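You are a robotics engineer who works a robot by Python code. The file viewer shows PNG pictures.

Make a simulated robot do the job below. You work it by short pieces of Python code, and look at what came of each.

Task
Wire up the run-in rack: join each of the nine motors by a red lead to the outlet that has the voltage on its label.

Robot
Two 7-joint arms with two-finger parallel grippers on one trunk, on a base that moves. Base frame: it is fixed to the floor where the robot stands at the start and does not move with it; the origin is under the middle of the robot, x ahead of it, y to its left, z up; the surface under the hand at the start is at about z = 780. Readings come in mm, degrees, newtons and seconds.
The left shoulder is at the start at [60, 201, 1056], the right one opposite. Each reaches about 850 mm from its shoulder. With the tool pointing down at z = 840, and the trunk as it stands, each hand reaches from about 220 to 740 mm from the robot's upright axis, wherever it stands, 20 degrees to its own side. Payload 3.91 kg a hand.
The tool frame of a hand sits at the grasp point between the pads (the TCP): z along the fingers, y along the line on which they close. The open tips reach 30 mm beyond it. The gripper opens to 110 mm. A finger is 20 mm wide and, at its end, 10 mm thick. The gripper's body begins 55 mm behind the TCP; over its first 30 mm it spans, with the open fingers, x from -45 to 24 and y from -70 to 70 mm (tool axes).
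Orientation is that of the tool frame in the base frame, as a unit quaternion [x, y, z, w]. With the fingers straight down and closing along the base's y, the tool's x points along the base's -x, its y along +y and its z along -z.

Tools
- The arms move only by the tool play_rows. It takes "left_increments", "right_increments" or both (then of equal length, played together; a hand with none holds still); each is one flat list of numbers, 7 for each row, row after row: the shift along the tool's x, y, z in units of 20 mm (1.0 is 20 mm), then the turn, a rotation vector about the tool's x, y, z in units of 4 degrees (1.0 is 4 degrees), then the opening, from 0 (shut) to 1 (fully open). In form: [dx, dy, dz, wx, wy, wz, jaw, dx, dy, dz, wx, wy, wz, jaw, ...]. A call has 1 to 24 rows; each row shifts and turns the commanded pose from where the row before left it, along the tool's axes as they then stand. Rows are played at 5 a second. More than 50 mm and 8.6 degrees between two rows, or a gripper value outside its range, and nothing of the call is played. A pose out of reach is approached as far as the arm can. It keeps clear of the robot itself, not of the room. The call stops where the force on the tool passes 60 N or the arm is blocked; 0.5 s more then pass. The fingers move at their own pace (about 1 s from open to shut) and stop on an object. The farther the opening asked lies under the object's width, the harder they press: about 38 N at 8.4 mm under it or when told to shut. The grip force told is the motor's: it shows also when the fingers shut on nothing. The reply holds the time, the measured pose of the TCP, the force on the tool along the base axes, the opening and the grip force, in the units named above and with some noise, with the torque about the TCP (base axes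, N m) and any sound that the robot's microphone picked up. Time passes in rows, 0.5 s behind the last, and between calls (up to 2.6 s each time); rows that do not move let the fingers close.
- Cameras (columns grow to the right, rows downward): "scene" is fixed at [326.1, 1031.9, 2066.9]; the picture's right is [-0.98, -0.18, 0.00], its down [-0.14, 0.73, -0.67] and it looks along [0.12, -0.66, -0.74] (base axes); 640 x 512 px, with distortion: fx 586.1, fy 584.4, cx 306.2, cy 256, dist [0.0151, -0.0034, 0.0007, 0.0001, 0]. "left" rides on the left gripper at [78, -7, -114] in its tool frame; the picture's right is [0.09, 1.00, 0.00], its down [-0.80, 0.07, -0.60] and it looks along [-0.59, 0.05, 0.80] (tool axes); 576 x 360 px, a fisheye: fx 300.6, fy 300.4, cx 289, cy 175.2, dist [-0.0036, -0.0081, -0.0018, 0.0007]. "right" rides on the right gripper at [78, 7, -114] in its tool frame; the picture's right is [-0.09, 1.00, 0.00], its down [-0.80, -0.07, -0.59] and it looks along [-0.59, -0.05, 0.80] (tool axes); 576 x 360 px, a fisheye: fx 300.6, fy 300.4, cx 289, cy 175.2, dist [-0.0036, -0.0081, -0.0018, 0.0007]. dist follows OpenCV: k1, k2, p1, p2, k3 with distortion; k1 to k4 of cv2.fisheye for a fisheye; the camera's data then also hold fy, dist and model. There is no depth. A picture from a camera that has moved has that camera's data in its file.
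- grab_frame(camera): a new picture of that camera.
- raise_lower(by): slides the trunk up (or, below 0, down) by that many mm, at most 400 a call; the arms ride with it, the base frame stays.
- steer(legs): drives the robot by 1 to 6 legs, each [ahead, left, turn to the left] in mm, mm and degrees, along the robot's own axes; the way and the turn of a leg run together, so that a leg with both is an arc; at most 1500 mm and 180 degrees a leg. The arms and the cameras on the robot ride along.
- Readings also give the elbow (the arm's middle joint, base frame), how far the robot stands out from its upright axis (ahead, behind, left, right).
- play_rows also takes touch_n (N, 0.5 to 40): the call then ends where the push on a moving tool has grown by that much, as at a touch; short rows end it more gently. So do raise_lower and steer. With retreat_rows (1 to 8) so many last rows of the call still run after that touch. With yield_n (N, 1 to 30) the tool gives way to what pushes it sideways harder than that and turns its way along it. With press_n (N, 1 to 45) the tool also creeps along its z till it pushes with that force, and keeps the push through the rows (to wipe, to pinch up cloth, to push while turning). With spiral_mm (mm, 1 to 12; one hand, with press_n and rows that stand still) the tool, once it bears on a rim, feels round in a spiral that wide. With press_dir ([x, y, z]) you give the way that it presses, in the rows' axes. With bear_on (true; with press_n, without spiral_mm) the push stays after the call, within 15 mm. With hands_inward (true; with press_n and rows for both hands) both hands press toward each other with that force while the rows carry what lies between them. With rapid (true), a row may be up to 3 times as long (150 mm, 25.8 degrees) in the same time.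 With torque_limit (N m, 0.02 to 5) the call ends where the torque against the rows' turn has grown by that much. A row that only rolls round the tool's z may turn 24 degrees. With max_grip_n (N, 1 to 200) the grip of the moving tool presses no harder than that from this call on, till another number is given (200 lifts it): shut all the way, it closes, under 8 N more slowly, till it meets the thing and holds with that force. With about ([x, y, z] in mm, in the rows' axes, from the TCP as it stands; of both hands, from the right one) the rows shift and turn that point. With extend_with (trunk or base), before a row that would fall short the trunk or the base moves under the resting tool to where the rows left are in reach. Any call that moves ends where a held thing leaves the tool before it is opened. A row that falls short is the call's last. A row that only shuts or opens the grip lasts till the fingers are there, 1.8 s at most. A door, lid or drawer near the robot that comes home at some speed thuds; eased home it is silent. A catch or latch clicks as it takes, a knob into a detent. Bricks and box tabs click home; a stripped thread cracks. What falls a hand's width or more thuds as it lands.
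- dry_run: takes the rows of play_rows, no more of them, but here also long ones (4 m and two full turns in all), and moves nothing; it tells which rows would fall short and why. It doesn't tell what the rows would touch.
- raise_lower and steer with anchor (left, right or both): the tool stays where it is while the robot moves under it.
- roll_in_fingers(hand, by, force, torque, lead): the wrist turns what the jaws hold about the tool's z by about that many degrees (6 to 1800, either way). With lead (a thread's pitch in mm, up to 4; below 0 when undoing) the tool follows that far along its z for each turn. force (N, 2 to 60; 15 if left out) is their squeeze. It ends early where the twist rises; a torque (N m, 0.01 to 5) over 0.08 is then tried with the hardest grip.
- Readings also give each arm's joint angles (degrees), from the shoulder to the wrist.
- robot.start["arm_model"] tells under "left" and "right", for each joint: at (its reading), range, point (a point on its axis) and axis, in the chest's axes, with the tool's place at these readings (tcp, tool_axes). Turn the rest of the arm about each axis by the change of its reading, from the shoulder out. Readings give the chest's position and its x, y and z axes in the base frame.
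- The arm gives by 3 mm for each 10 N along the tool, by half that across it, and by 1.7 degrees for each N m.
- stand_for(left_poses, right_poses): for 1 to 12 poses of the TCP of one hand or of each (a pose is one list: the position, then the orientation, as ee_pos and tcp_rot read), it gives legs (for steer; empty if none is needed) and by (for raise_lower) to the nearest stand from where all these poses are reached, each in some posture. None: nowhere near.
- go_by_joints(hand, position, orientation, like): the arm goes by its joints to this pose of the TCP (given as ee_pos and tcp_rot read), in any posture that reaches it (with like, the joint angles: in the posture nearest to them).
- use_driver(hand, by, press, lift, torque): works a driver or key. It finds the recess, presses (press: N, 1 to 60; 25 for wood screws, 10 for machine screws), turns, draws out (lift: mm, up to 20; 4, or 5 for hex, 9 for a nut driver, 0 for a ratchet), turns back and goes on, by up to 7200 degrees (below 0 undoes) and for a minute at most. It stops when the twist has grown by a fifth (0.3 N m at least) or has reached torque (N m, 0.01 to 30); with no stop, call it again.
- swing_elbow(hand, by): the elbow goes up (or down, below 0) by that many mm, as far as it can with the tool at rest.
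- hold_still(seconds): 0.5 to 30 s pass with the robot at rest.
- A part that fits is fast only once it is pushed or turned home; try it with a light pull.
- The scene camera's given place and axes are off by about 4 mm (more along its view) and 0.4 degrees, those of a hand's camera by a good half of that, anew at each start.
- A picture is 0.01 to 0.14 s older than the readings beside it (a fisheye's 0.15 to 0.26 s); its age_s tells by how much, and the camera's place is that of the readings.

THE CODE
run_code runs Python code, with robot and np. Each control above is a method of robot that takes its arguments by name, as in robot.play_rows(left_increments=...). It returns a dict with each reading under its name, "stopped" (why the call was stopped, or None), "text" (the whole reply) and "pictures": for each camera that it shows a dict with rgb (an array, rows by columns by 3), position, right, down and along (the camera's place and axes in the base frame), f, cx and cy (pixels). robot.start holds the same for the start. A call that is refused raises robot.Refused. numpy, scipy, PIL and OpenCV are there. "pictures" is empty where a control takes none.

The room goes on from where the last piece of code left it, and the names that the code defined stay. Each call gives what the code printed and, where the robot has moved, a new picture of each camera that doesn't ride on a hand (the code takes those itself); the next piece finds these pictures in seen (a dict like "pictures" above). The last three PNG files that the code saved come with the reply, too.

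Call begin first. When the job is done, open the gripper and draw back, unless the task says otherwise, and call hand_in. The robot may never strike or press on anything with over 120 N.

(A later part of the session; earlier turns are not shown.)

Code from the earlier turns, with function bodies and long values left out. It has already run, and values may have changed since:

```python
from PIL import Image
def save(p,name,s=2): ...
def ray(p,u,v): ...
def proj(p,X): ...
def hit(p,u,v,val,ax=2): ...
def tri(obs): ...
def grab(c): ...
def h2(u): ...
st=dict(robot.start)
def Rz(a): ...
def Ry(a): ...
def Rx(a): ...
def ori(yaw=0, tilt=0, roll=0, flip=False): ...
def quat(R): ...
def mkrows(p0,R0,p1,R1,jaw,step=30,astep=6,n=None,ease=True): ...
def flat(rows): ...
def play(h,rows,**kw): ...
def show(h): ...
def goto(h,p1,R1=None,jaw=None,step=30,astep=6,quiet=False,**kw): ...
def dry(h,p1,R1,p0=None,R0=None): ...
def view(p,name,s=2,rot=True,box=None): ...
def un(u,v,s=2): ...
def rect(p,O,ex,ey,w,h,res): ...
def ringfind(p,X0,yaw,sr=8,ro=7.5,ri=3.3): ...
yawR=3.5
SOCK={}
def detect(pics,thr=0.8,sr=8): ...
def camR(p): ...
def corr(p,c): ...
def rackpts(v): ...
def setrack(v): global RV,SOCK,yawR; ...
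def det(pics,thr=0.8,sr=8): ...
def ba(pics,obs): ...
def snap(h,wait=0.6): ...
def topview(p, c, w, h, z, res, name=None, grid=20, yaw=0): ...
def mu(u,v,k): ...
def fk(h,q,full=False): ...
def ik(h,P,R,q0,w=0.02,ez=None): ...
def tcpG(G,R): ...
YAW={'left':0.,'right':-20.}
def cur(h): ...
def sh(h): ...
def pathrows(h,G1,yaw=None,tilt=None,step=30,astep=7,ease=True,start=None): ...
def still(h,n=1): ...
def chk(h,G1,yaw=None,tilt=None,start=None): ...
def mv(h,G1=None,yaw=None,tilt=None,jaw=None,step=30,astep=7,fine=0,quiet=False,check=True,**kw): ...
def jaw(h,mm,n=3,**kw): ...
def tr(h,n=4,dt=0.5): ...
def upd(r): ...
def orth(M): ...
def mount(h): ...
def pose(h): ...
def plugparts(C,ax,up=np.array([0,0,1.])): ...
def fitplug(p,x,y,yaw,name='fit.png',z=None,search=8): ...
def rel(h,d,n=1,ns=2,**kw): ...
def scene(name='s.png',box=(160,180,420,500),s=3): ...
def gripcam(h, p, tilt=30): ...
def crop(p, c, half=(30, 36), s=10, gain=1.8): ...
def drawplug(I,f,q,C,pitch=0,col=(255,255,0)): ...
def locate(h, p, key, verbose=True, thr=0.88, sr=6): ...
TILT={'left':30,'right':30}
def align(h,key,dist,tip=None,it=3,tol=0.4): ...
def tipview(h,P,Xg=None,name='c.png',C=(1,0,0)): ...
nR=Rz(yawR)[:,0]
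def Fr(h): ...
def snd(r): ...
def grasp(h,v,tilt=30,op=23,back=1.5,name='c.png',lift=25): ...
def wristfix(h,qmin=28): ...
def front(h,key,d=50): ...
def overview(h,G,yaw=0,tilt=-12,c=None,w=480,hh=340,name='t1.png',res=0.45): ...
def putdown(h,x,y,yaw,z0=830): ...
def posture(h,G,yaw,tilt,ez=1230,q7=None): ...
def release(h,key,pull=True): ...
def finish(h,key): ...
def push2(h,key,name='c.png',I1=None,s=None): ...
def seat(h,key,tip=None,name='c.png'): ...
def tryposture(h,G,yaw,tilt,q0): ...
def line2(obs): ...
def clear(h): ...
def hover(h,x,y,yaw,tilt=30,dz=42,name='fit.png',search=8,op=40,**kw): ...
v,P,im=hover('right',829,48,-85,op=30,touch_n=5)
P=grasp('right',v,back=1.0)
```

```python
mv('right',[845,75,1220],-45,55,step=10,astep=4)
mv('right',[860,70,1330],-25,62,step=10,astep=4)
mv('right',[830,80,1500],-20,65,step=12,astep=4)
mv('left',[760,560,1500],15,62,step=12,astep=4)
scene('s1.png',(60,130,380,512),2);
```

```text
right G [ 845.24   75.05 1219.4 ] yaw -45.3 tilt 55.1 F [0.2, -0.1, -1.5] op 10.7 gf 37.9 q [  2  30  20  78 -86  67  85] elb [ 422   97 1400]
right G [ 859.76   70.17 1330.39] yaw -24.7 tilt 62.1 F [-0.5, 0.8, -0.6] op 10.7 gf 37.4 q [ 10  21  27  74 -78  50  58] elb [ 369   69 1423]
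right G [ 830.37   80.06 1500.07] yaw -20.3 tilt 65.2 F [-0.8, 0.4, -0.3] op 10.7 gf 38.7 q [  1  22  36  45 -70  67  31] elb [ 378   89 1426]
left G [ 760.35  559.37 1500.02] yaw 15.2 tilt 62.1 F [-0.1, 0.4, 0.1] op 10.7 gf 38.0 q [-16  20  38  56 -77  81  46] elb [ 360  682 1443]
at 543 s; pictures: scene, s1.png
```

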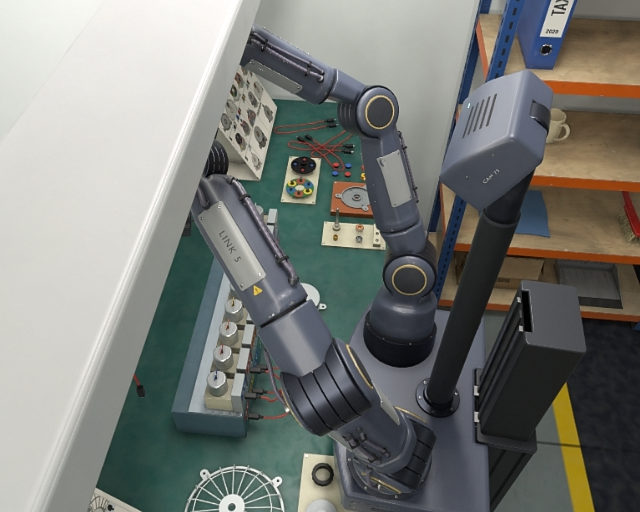

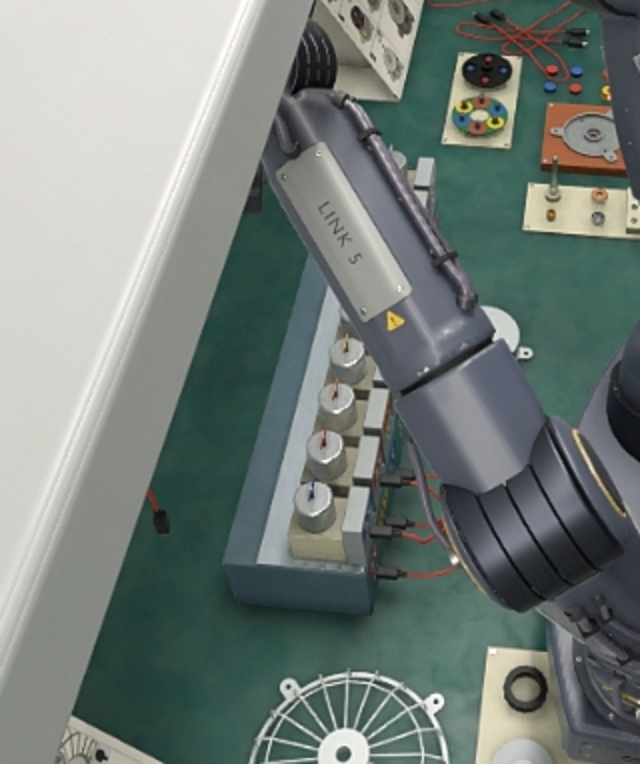

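```python
r=upd(robot.steer(legs=[[-205,0,0]])); print(st['robot x, y, heading'],snd(r)); upd(robot.hold_still(seconds=2))
sh('left');sh('right')
scene('s1.png',(60,60,420,512),2);
```

```text
[-10.2, 403.6, 0.0] []
left G [ 558.44  560.12 1500.31] yaw 15.3 tilt 62.1 F [1.5, 0.0, -0.9] op 10.7 gf 38.0 q [-16  20  38  56 -77  81  46] elb [ 159  682 1444]
right G [ 630.49   79.4  1500.96] yaw -20.4 tilt 65.2 F [0.2, 0.7, 0.2] op 10.7 gf 38.2 q [  2  22  36  45 -70  67  31] elb [ 176   86 1426]
at 547 s; pictures: scene, s1.png
```

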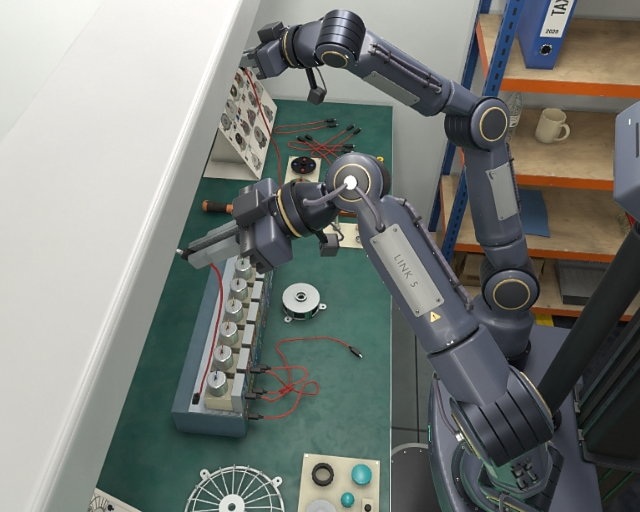

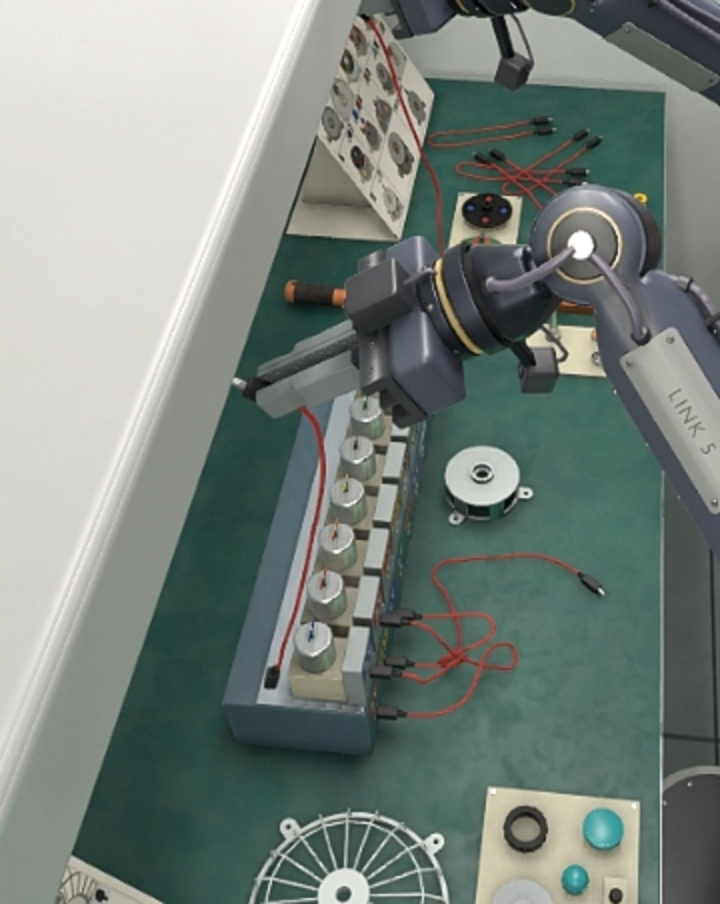

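```python
r=upd(robot.steer(legs=[[5,-280,0]])); print(st['robot x, y, heading'],snd(r))
mv('left',[480,470,1500],15,62,step=12)
mv('right',[470,-60,1500],10,55,step=12)
r=upd(robot.raise_lower(by=-77)); print(st['chest position'])
mv('right',[375,95,1330],25,35,step=10,astep=4)
upd(robot.hold_still(seconds=3))
S=scene('s1.png',(160,60,480,450),2)
```

```text
[-4.8, 126.8, 0.4] []
left G [ 479.13  469.7  1500.94] yaw 15.1 tilt 62.0 F [0.5, 0.1, -0.6] op 10.7 gf 37.9 q [  8  -8  22  70 -39  62  19] elb [  11  436 1451]
right G [ 472.14  -60.4  1500.44] yaw 9.7 tilt 55.0 F [-0.7, -0.1, -0.5] op 10.7 gf 37.8 q [ 10  -2  43  64 -30  72  11] elb [  48 -191 1453]
[-2.6, 126.8, 1055.7]
right G [ 374.95   93.36 1329.6 ] yaw 25.2 tilt 35.0 F [0.2, -0.7, 0.3] op 10.7 gf 37.2 q [  0   7  61  75 -35  88  27] elb [  97 -191 1373]
at 572 s; pictures: scene, s1.png
```

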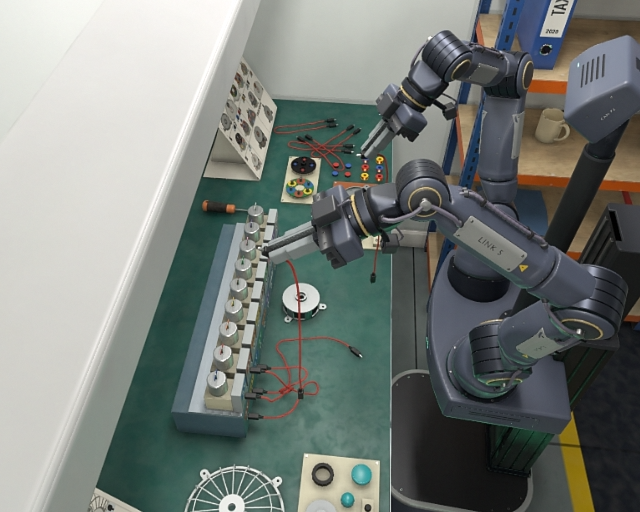

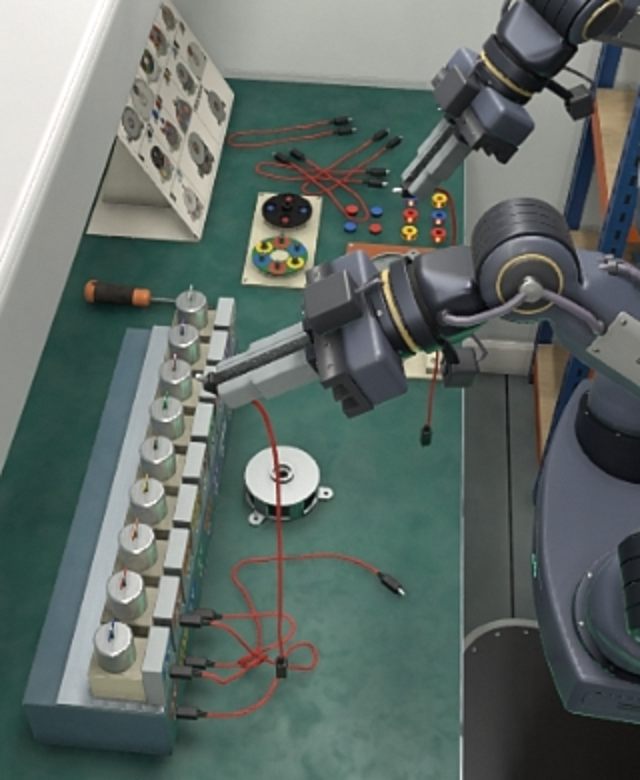

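```python
for z in (890,910,930): print(hit(S,160+426/2,60+436/2,z))
def glide(h,pts,step=10,astep=3):
    rows=[];start=None
    for G,y,t in pts:
        rw,G1,y1,t1=pathrows(h,G,y,t,step,astep,False,start); rows+=rw; start=(np.array(G1,float),y1,t1)
    r=play(h,rows+still(h,1)); YAW[h]=y1; sh(h)
    if r['stopped']: raise RuntimeError('stopped')
glide('right',[([378,95,1225],25,35),([400,110,1195],28,33),([440,140,1130],30,30),([470,175,1040],28,30)])
scene('s1.png',(200,180,420,420),4);
```

```text
[332.8   36.86 890.  ]
[332.68  53.77 910.  ]
[332.57  70.68 930.  ]
right G [ 469.07  175.8  1040.39] yaw 28.0 tilt 30.0 F [0.4, -0.4, 0.2] op 10.7 gf 38.3 q [ -9  32  40 102 -58  50  47] elb [ 234 -151 1336]
at 581 s; pictures: scene, s1.png
```

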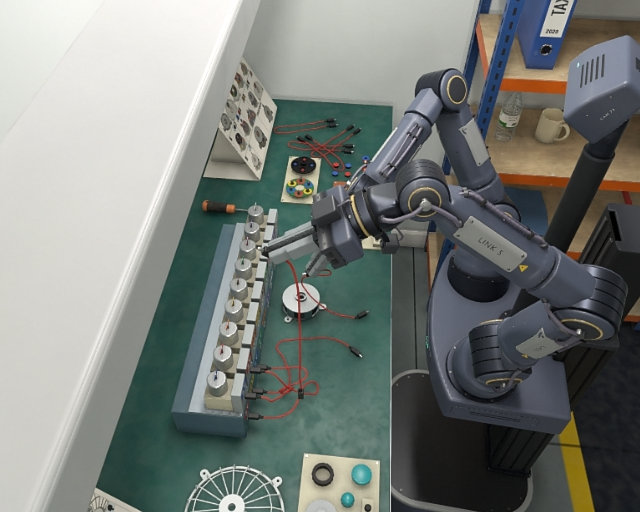

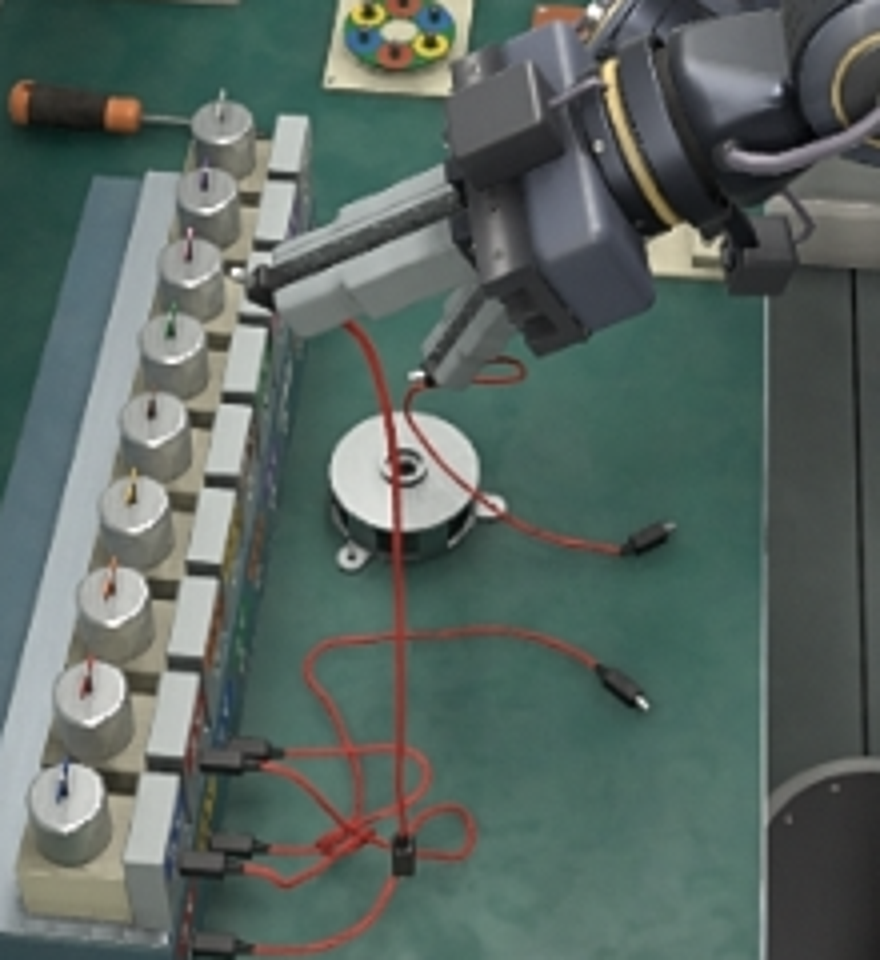

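```python
glide('right',[([500,220,930],15,30),([520,245,850],yawR,30)])
front('right',('o',3))
P=snap('right'); view(P,'r.png')
Xg,_=locate('right',P,('o',3),sr=10); tipview('right',P,Xg,C=(0,-0.4,-0.8))
```

```text
right G [518.57 245.68 849.91] yaw 4.4 tilt 30.1 F [0.8, 0.3, -0.3] op 10.7 gf 37.4 q [-27  63  19  90 -83  47  95] elb [ 324   -1 1244]
right G [530.86 246.86 820.25] yaw 4.4 tilt 29.8 F [-0.1, -0.4, 0.3] op 10.7 gf 38.0 q [-26  67  18  87 -85  45  95] elb [ 337   11 1226]
6 rings ['o4', 'o5', 'o6', 'm6', 'o7', 'm7'] shift [ 2.08 -0.57  1.82  0.08  0.02  0.01] rms 0.03 sock in grip [51.39 -0.39  1.21] n [57.3   0.21  0.3 ]
at 588 s; pictures: scene, r.png, c.png
```

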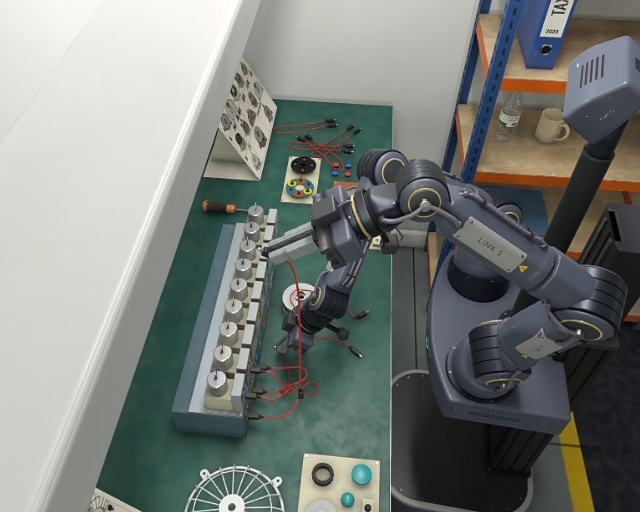

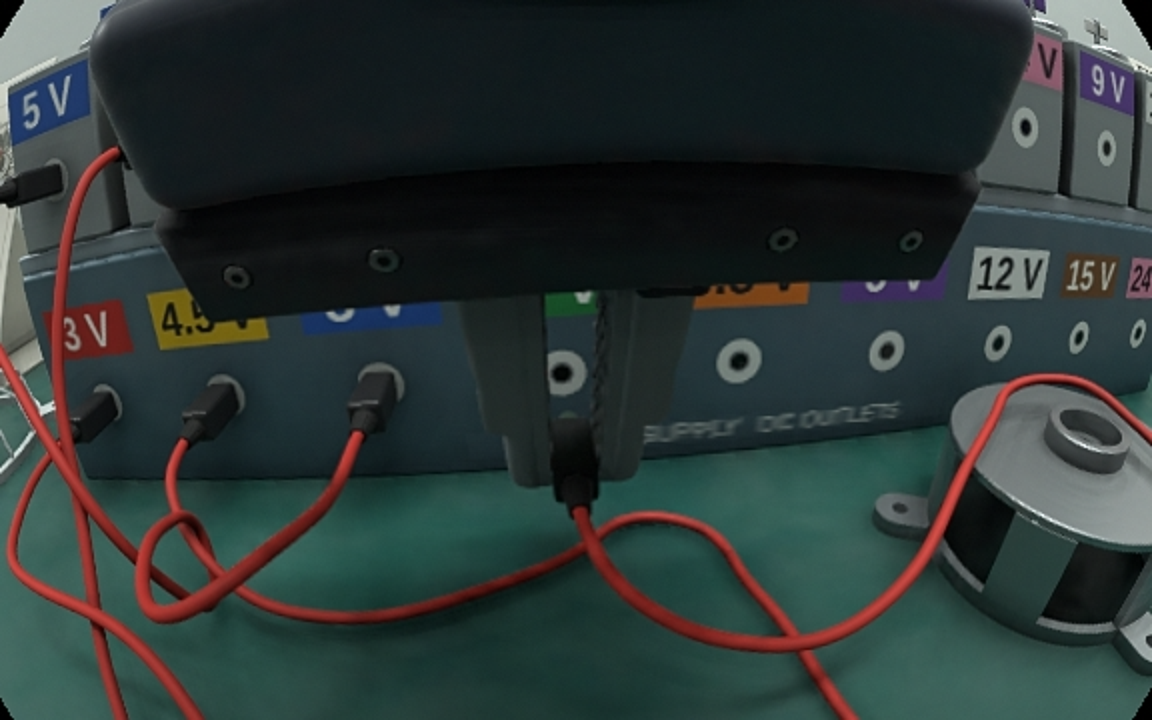

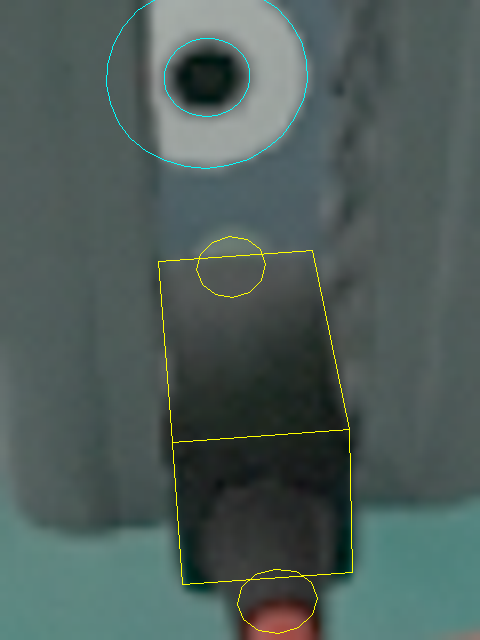

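```python
X,s=seat('right',('o',3),tip=np.array([22.5,-0.4,-0.3]))
```

```text
6 rings ['o4', 'o5', 'o6', 'm6', 'o7', 'm7'] shift [ 2.07 -0.47  1.87  0.08  0.01  0.03] rms 0.02 sock in grip [51.38 -0.3   1.27] n [57.3   0.23  0.31]
5 rings ['o4', 'o5', 'o6', 'm6', 'o7'] shift [ 2.08 -1.06  1.95 -0.01  0.06  0.05] rms 0.02 sock in grip [33.38 -0.4  -0.07] n [57.3   0.21  0.34]
5 rings ['o4', 'o5', 'o6', 'm6', 'o7'] shift [ 2.02 -1.06  1.86 -0.    0.06  0.05] rms 0.02 sock in grip [33.32 -0.39 -0.17] n [57.3   0.23  0.34]
5 rings ['o4', 'o5', 'o6', 'm6', 'o7'] shift [ 1.93 -0.11  1.65  0.02  0.01  0.06] rms 0.01 sock in grip [26.2  -0.28  0.52] n [57.29  0.21  0.32]
5 rings ['o4', 'o5', 'o6', 'm6', 'o7'] shift [ 2.81 -1.8   2.1   0.02  0.02  0.02] rms 0.02 sock in grip [26.2  -0.57 -0.54] n [57.3   0.24  0.32]
STOPPED: stopped in row 9 (right hand): the force on the tool changed by as much as was asked; the commanded pose now l
in1 [17.3  -0.49 -0.06] [ 0.48  0.97 -3.3 ] []
STOPPED: stopped in row 11 (right hand): the force on the tool changed by as much as was asked; the commanded pose now 
in2 [12.71 -0.47 -0.31] [-1.69 -1.07 -2.1 ] ['heard: snap']
at 599 s; pictures: scene, c.png
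```

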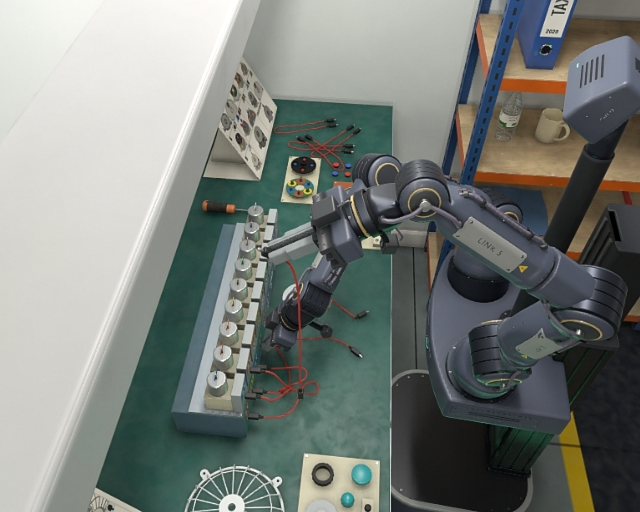

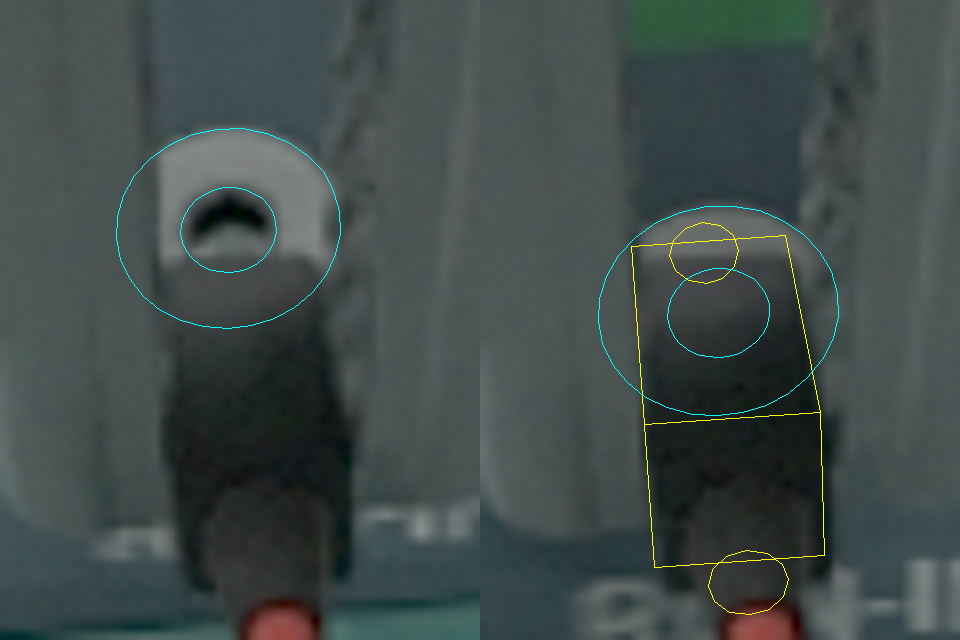

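```python
release('right',('o',3))
mv('right',[480,180,1000],0,15,quiet=True)
mv('right',[420,-160,1080],0,10)
mv('left',[365,310,1330],5,35,step=10,astep=4)
upd(robot.hold_still(seconds=3))
S=scene('s1.png',(160,160,480,450),3)
```

```text
pull [12.62 -0.44 -0.21] [ 2.39 -0.19 -3.1 ] []
[] []
right G [ 418.09 -157.06 1079.83] yaw 0.2 tilt 10.4 F [1.2, 0.3, 0.1] op 23.8 gf 0.0 q [ 26   2  29 100 -23  69   8] elb [  74 -200 1368]
left G [ 366.68  309.45 1330.81] yaw 5.2 tilt 35.1 F [-0.2, -0.1, -0.8] op 10.7 gf 38.7 q [  3  -9  40  79 -32  90  31] elb [   0  440 1368]
at 619 s; pictures: scene, s1.png
```

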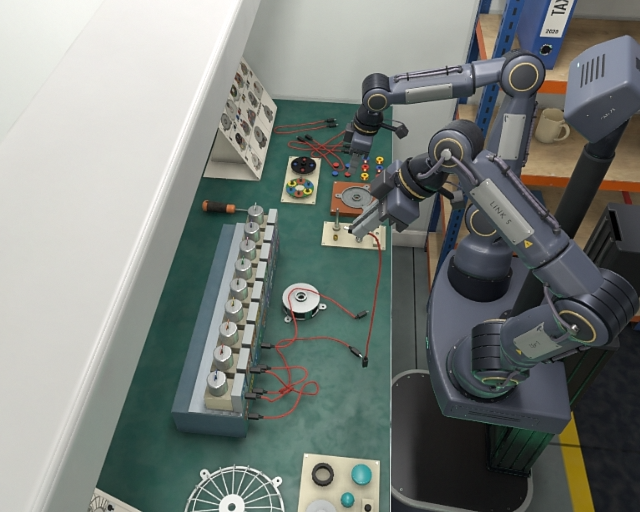

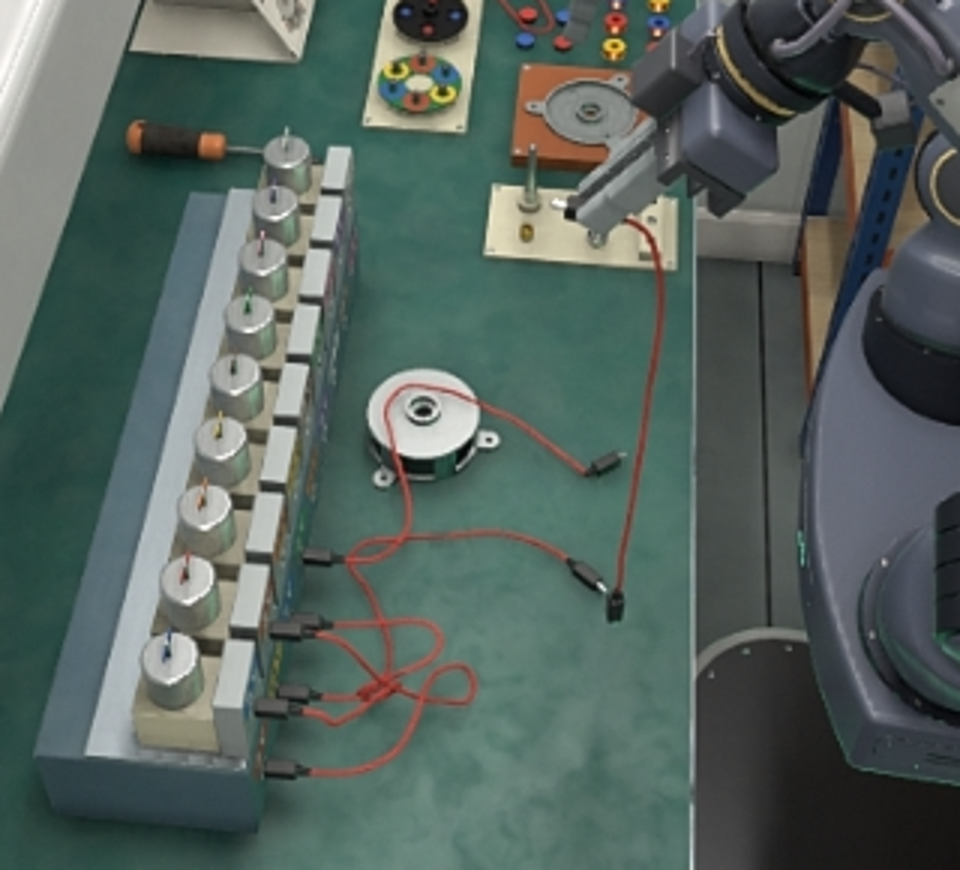

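```python
glide('left',[([362,312,1210],5,35),([390,320,1180],5,33),([440,315,1110],0,30),([480,270,1020],-10,30)])
scene('s1.png',(200,220,420,460),4)
glide('left',[([505,215,920],-5,30),([525,185,860],yawR,30)])
front('left',('o',4))
P=snap('left'); view(P,'l.png')
Xg,_=locate('left',P,('o',4),sr=10); tipview('left',P,Xg,C=(1,0.3,-0.5))
```

```text
left G [ 478.59  268.95 1019.  ] yaw -10.3 tilt 29.8 F [-0.3, -0.1, -0.6] op 10.7 gf 37.9 q [  5  13  25 115 -46  37  36] elb [ 130  448 1362]
left G [526.74 185.51 860.16] yaw 4.7 tilt 30.1 F [0.0, -1.1, 0.3] op 10.7 gf 38.1 q [-16  46   8 108 -87  35  99] elb [ 285  344 1299]
left G [534.79 183.65 818.95] yaw 4.7 tilt 30.1 F [0.8, 0.0, -0.9] op 10.7 gf 37.8 q [-15  53   7 106 -96  34 106] elb [ 312  331 1273]
5 rings ['o5', 'o6', 'o7', 'm7', 'o8'] shift [-0.25  0.2   0.16  0.07  0.09  0.01] rms 0.04 sock in grip [50.05 -0.71 -0.1 ] n [57.3  -0.13 -0.17]
at 634 s; pictures: scene, s1.png, l.png, c.png
```

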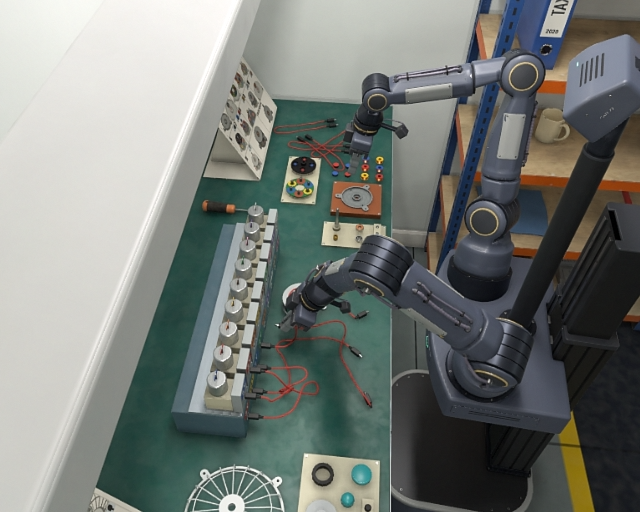

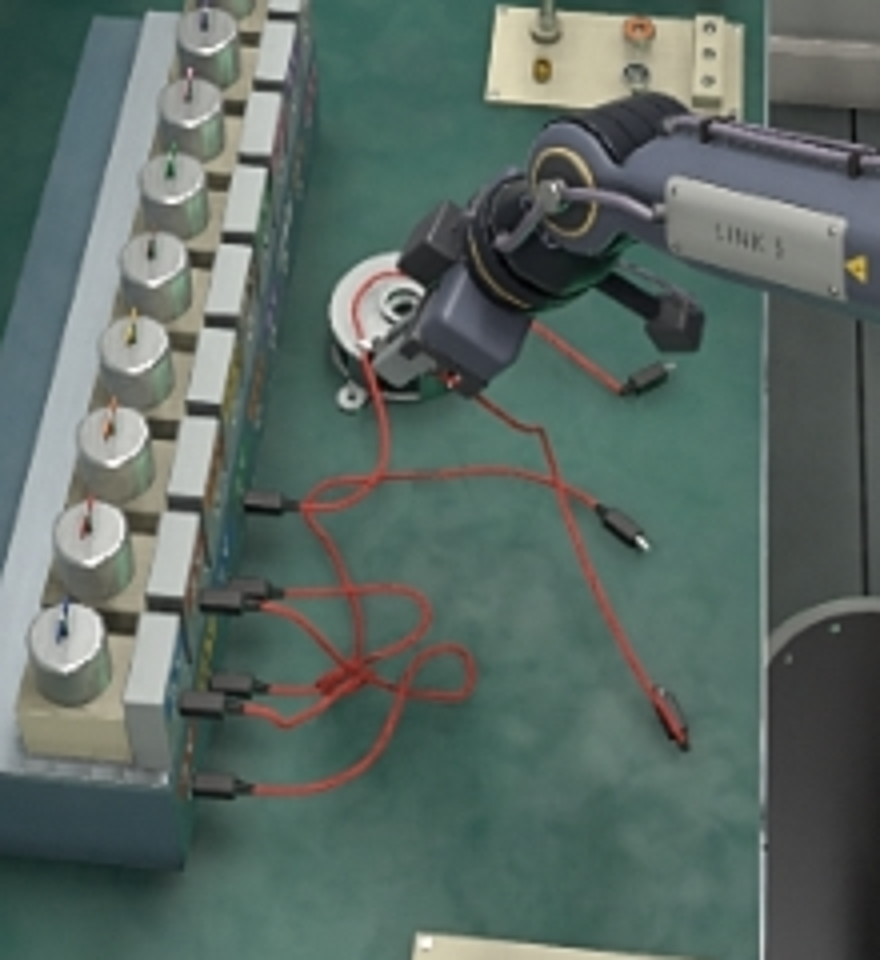

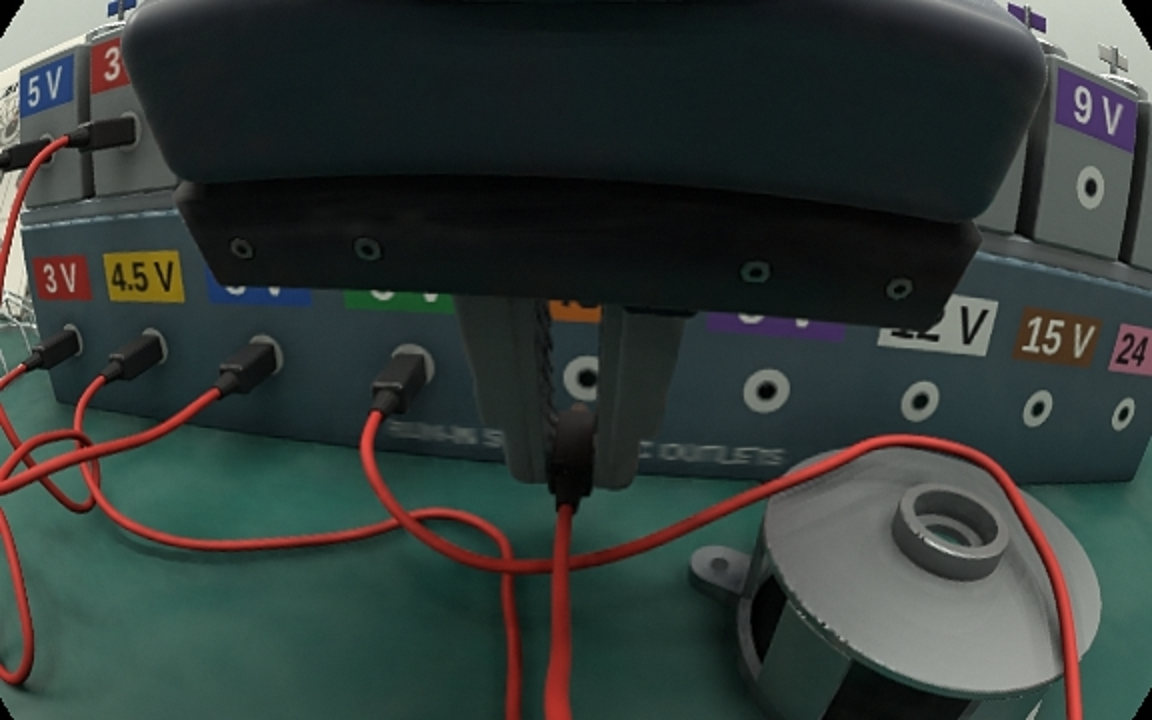

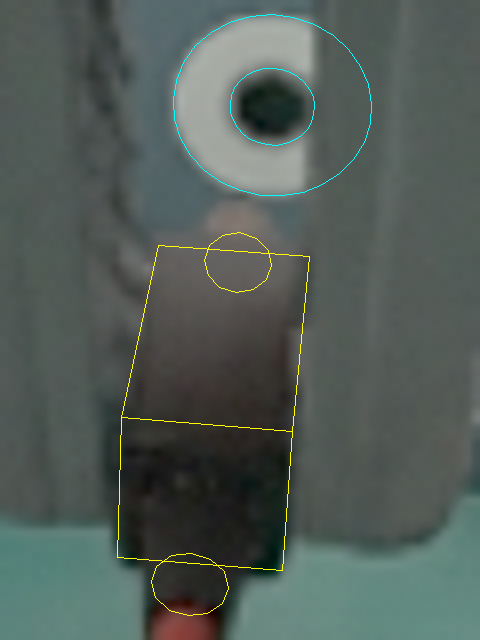

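```python
TILT['left']=23.5
mv('left',SOCK['o',4]-nR*45,yawR,23.5)
P=snap('left'); Xg,_=locate('left',P,('o',4))
q=gripcam('left',P,23.5); ims=[]
for C,pt in [((1,0.3,-0.2),1.5),((1,0.3,-0.2),4),((1,0.3,-0.2),-1)]:
    I,f,g=crop(P,proj(q,[8,0,0]),half=(25,42),s=9,gain=2.2); drawplug(I,f,q,C,pt); ims.append(I)
Image.fromarray(np.hstack(ims)).save('c.png')
```

```text
left G [539.01 181.67 820.07] yaw 4.4 tilt 23.1 F [0.1, 0.3, 0.2] op 10.7 gf 38.1 q [-12  53  11 100 -78  35  86] elb [ 321  347 1266]
5 rings ['o5', 'o6', 'o7', 'm7', 'o8'] shift [-0.69 -0.37  0.63 -0.04  0.17 -0.06] rms 0.04 sock in grip [45.43  1.18 -0.31] n [57.3   0.08  0.14]
at 636 s; pictures: scene, c.png
```

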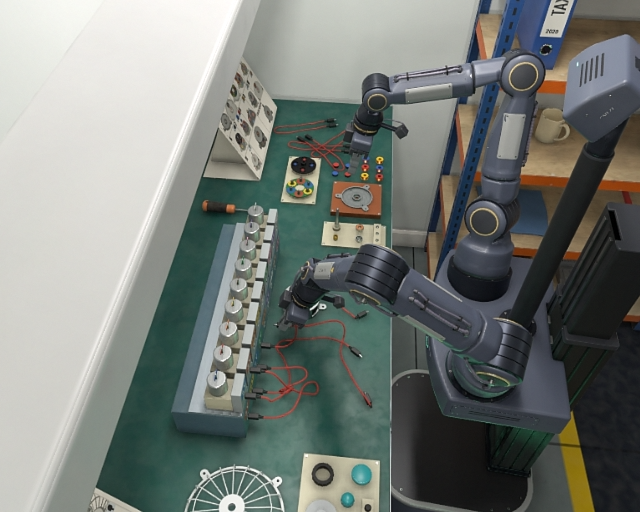

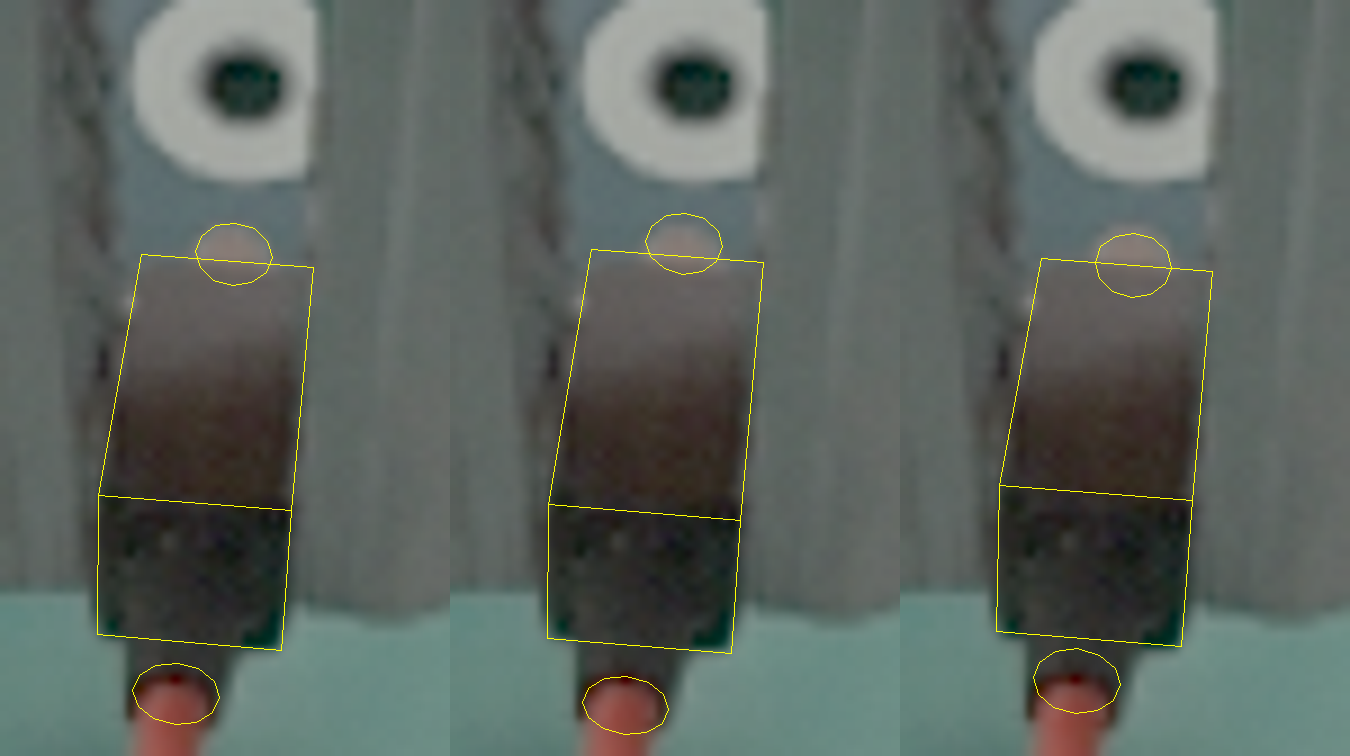

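```python
X,s=seat('left',('o',4),tip=np.array([23,0.4,0.2]))
assert any('snap' in x for x in s)
release('left',('o',4))
mv('left',[480,200,980],0,15,quiet=True)
P=overview('left',[385,240,1060],0,-14,c=[410,220],w=520)
```

```text
5 rings ['o5', 'o6', 'o7', 'm7', 'o8'] shift [-0.69 -0.37  0.55 -0.04  0.18 -0.06] rms 0.04 sock in grip [45.44  1.19 -0.3 ] n [57.3   0.08  0.13]
3 rings ['o5', 'o6', 'o7'] shift [-0.44 -0.99  0.91  0.    0.   -0.07] rms 0.02 sock in grip [34.46  0.02  0.79] n [57.3   0.06  0.3 ]
3 rings ['o5', 'o6', 'o7'] shift [-0.4  -0.97  0.92  0.    0.   -0.07] rms 0.02 sock in grip [34.5   0.05  0.79] n [57.3   0.06  0.3 ]
3 rings ['o5', 'o6', 'o7'] shift [ 0.14 -0.5   0.57  0.05  0.   -0.02] rms 0.02 sock in grip [27.43  0.38  0.32] n [57.29  0.09  0.23]
STOPPED: stopped in row 4 (left hand): the force on the tool changed by as much as was asked; the commanded pose now li
in1 [23.41  0.33 -0.08] [0.41 1.37 1.4 ] []
Traceback (most recent call last):
  File "code74", line 2, in <module>
    X,s=seat('left',('o',4),tip=np.array([23,0.4,0.2]))
        ~~~~^^^^^^^^^^^^^^^^^^^^^^^^^^^^^^^^^^^^^^^^^^^
  File "code48", line 16, in seat
    Image.fromarray(np.hstack([I1,tipview(h,P,X1,None,None)])).save(name); raise RuntimeError('pin not entering')
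                                                                           ^^^^^^^^^^^^^^^^^^^^^^^^^^^^^^^^^^^^^^
RuntimeError: pin not entering
at 641 s; pictures: scene, c.png
```

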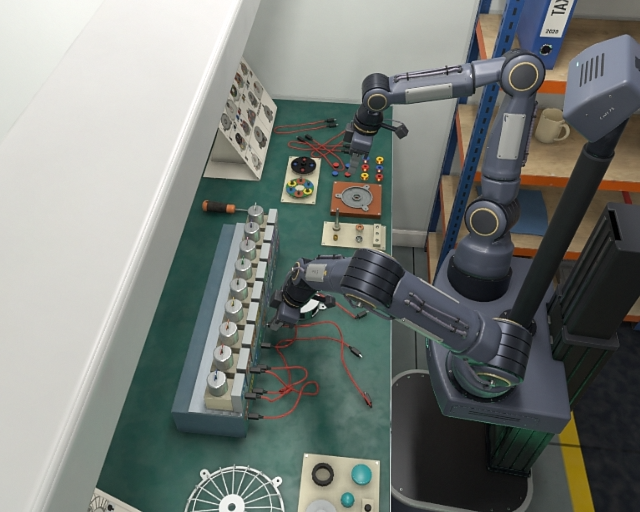

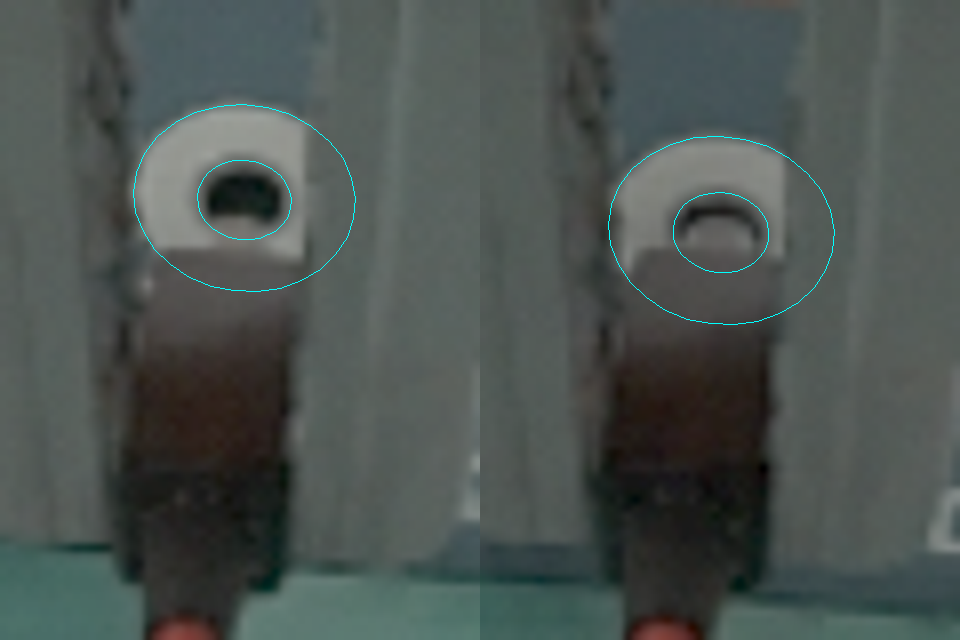

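```python
for i in range(5):
    r=rel('left',nR*1.2,ns=3)
    P=snap('left'); Xg,_=locate('left',P,('o',4),False); print(i,Xg,Fr('left'),st['left_moment'],snd(r))
    if Fr('left')[0]<-7: break
tipview('left',P,Xg,C=None); scene('s1.png',(230,260,350,360),8);
```

```text
0 [23.45  0.34 -0.04] [-1.58  1.53  2.4 ] [0.06, -0.03, 0.06] []
1 [22.32  0.43  0.13] [-2.21  1.28  2.1 ] [0.03, -0.03, 0.1] []
2 [21.45  0.37 -0.03] [-3.02  2.35  3.5 ] [0.08, 0.01, 0.05] []
3 [20.72  0.34 -0.06] [-5.26  1.92  3.9 ] [0.03, 0.06, 0.07] []
4 [19.47  0.4   0.01] [-5.45  2.14  3.2 ] [0.06, 0.07, 0.04] []
at 649 s; pictures: scene, c.png, s1.png
```

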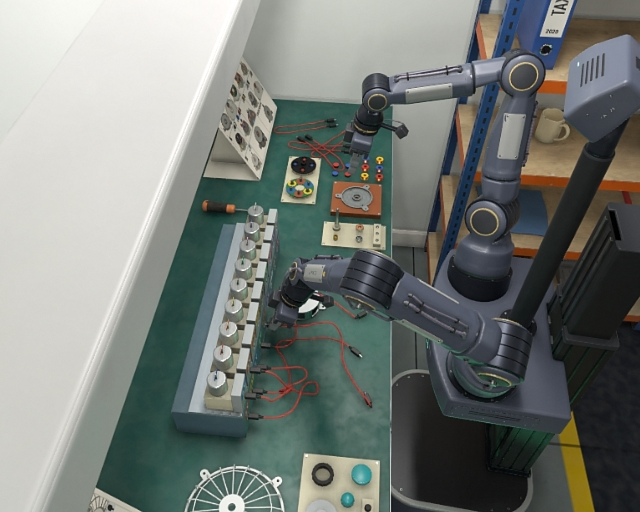

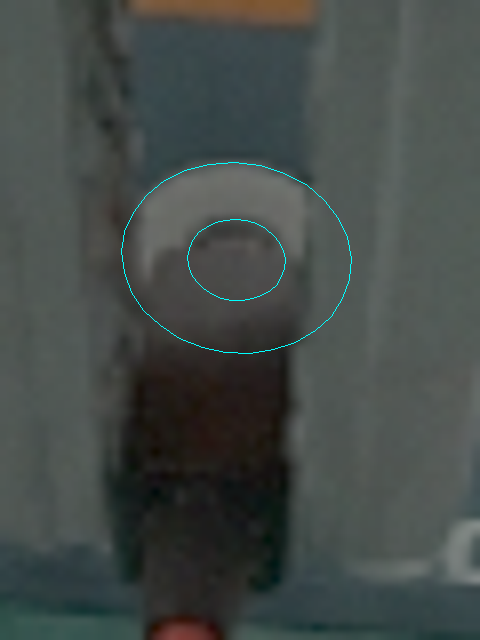

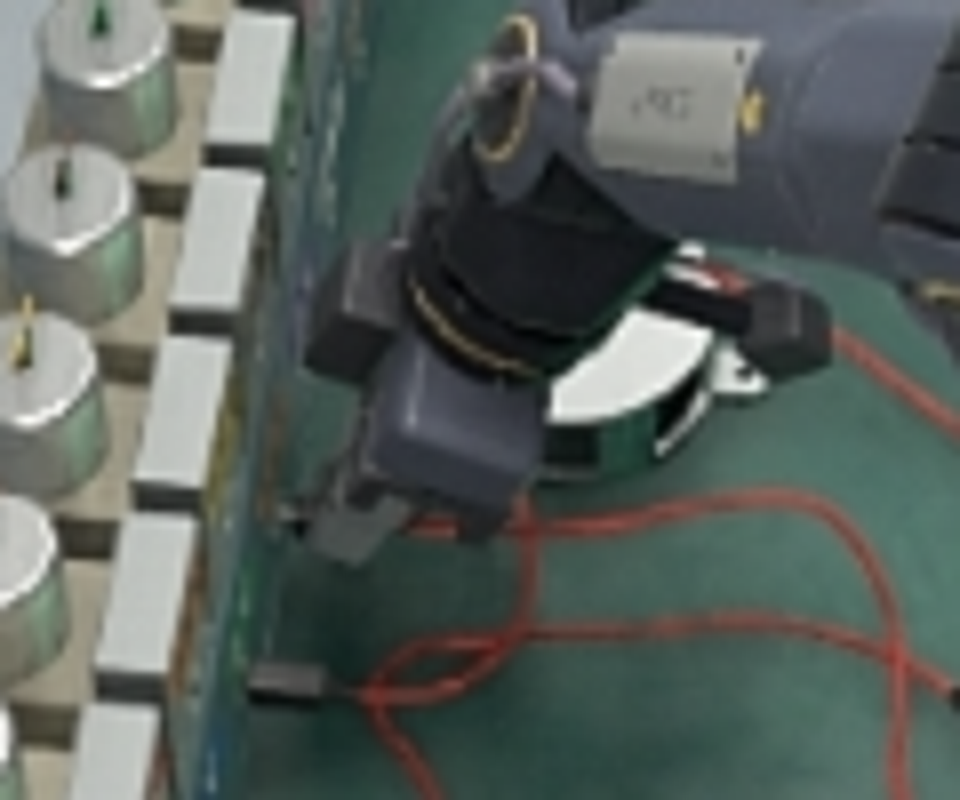

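```python
r=rel('left',nR*15,n=10,ns=0,touch_n=12); s=snd(r)
P=snap('left'); print(locate('left',P,('o',4),False)[0],Fr('left'),s)
assert any('snap' in x for x in s)
release('left',('o',4))
mv('left',[480,200,980],0,15,quiet=True)
P=overview('left',[385,240,1060],0,-14,c=[410,220],w=520)
```

```text
STOPPED: stopped in row 10 (left hand): the force on the tool changed by as much as was asked; the commanded pose now l
[13.73  0.43 -0.13] [-3.15  1.96  3.5 ] ['heard: snap']
pull [13.87  0.38 -0.07] [1.98 0.95 3.1 ] []
[] []
left G [ 385.89  241.68 1064.44] yaw -0.1 tilt -13.5 F [1.6, -1.0, -0.6] op 109.9 gf 0.1 q [  1  25  33  90 -22  91  38] elb [ 196  435 1343]
at 661 s; pictures: scene, t1.png
```

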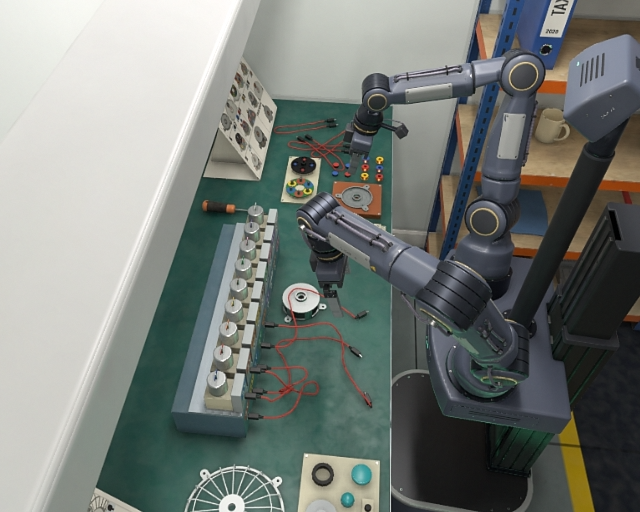

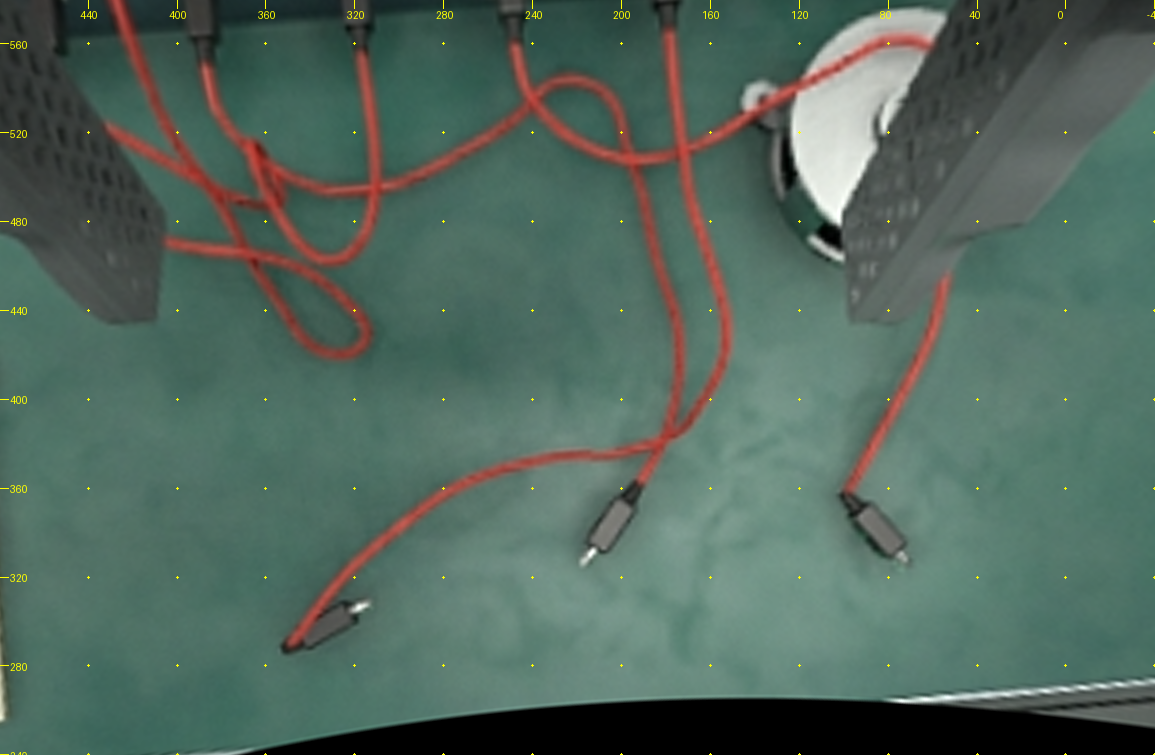

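```python
mv('left',[330,330,950],-60,20,jaw=40,quiet=True)
print(chk('left',[300,327,828],-62,30))
v,P,im=hover('left',298,332,-62)
view(P,'l.png',5,box=(219,10,359,150))
```

```text
every row is in reach
left G [302.8  327.21 825.88] yaw -61.9 tilt 29.9 F [-0.8, -0.1, -0.4] op 39.7 gf 0.1 q [  54   26   28  141    7    7 -100] elb [ 142  546 1303]
plug [300.69 332.48 -61.39] score 158
at 667 s; pictures: scene, fit.png, l.png
```

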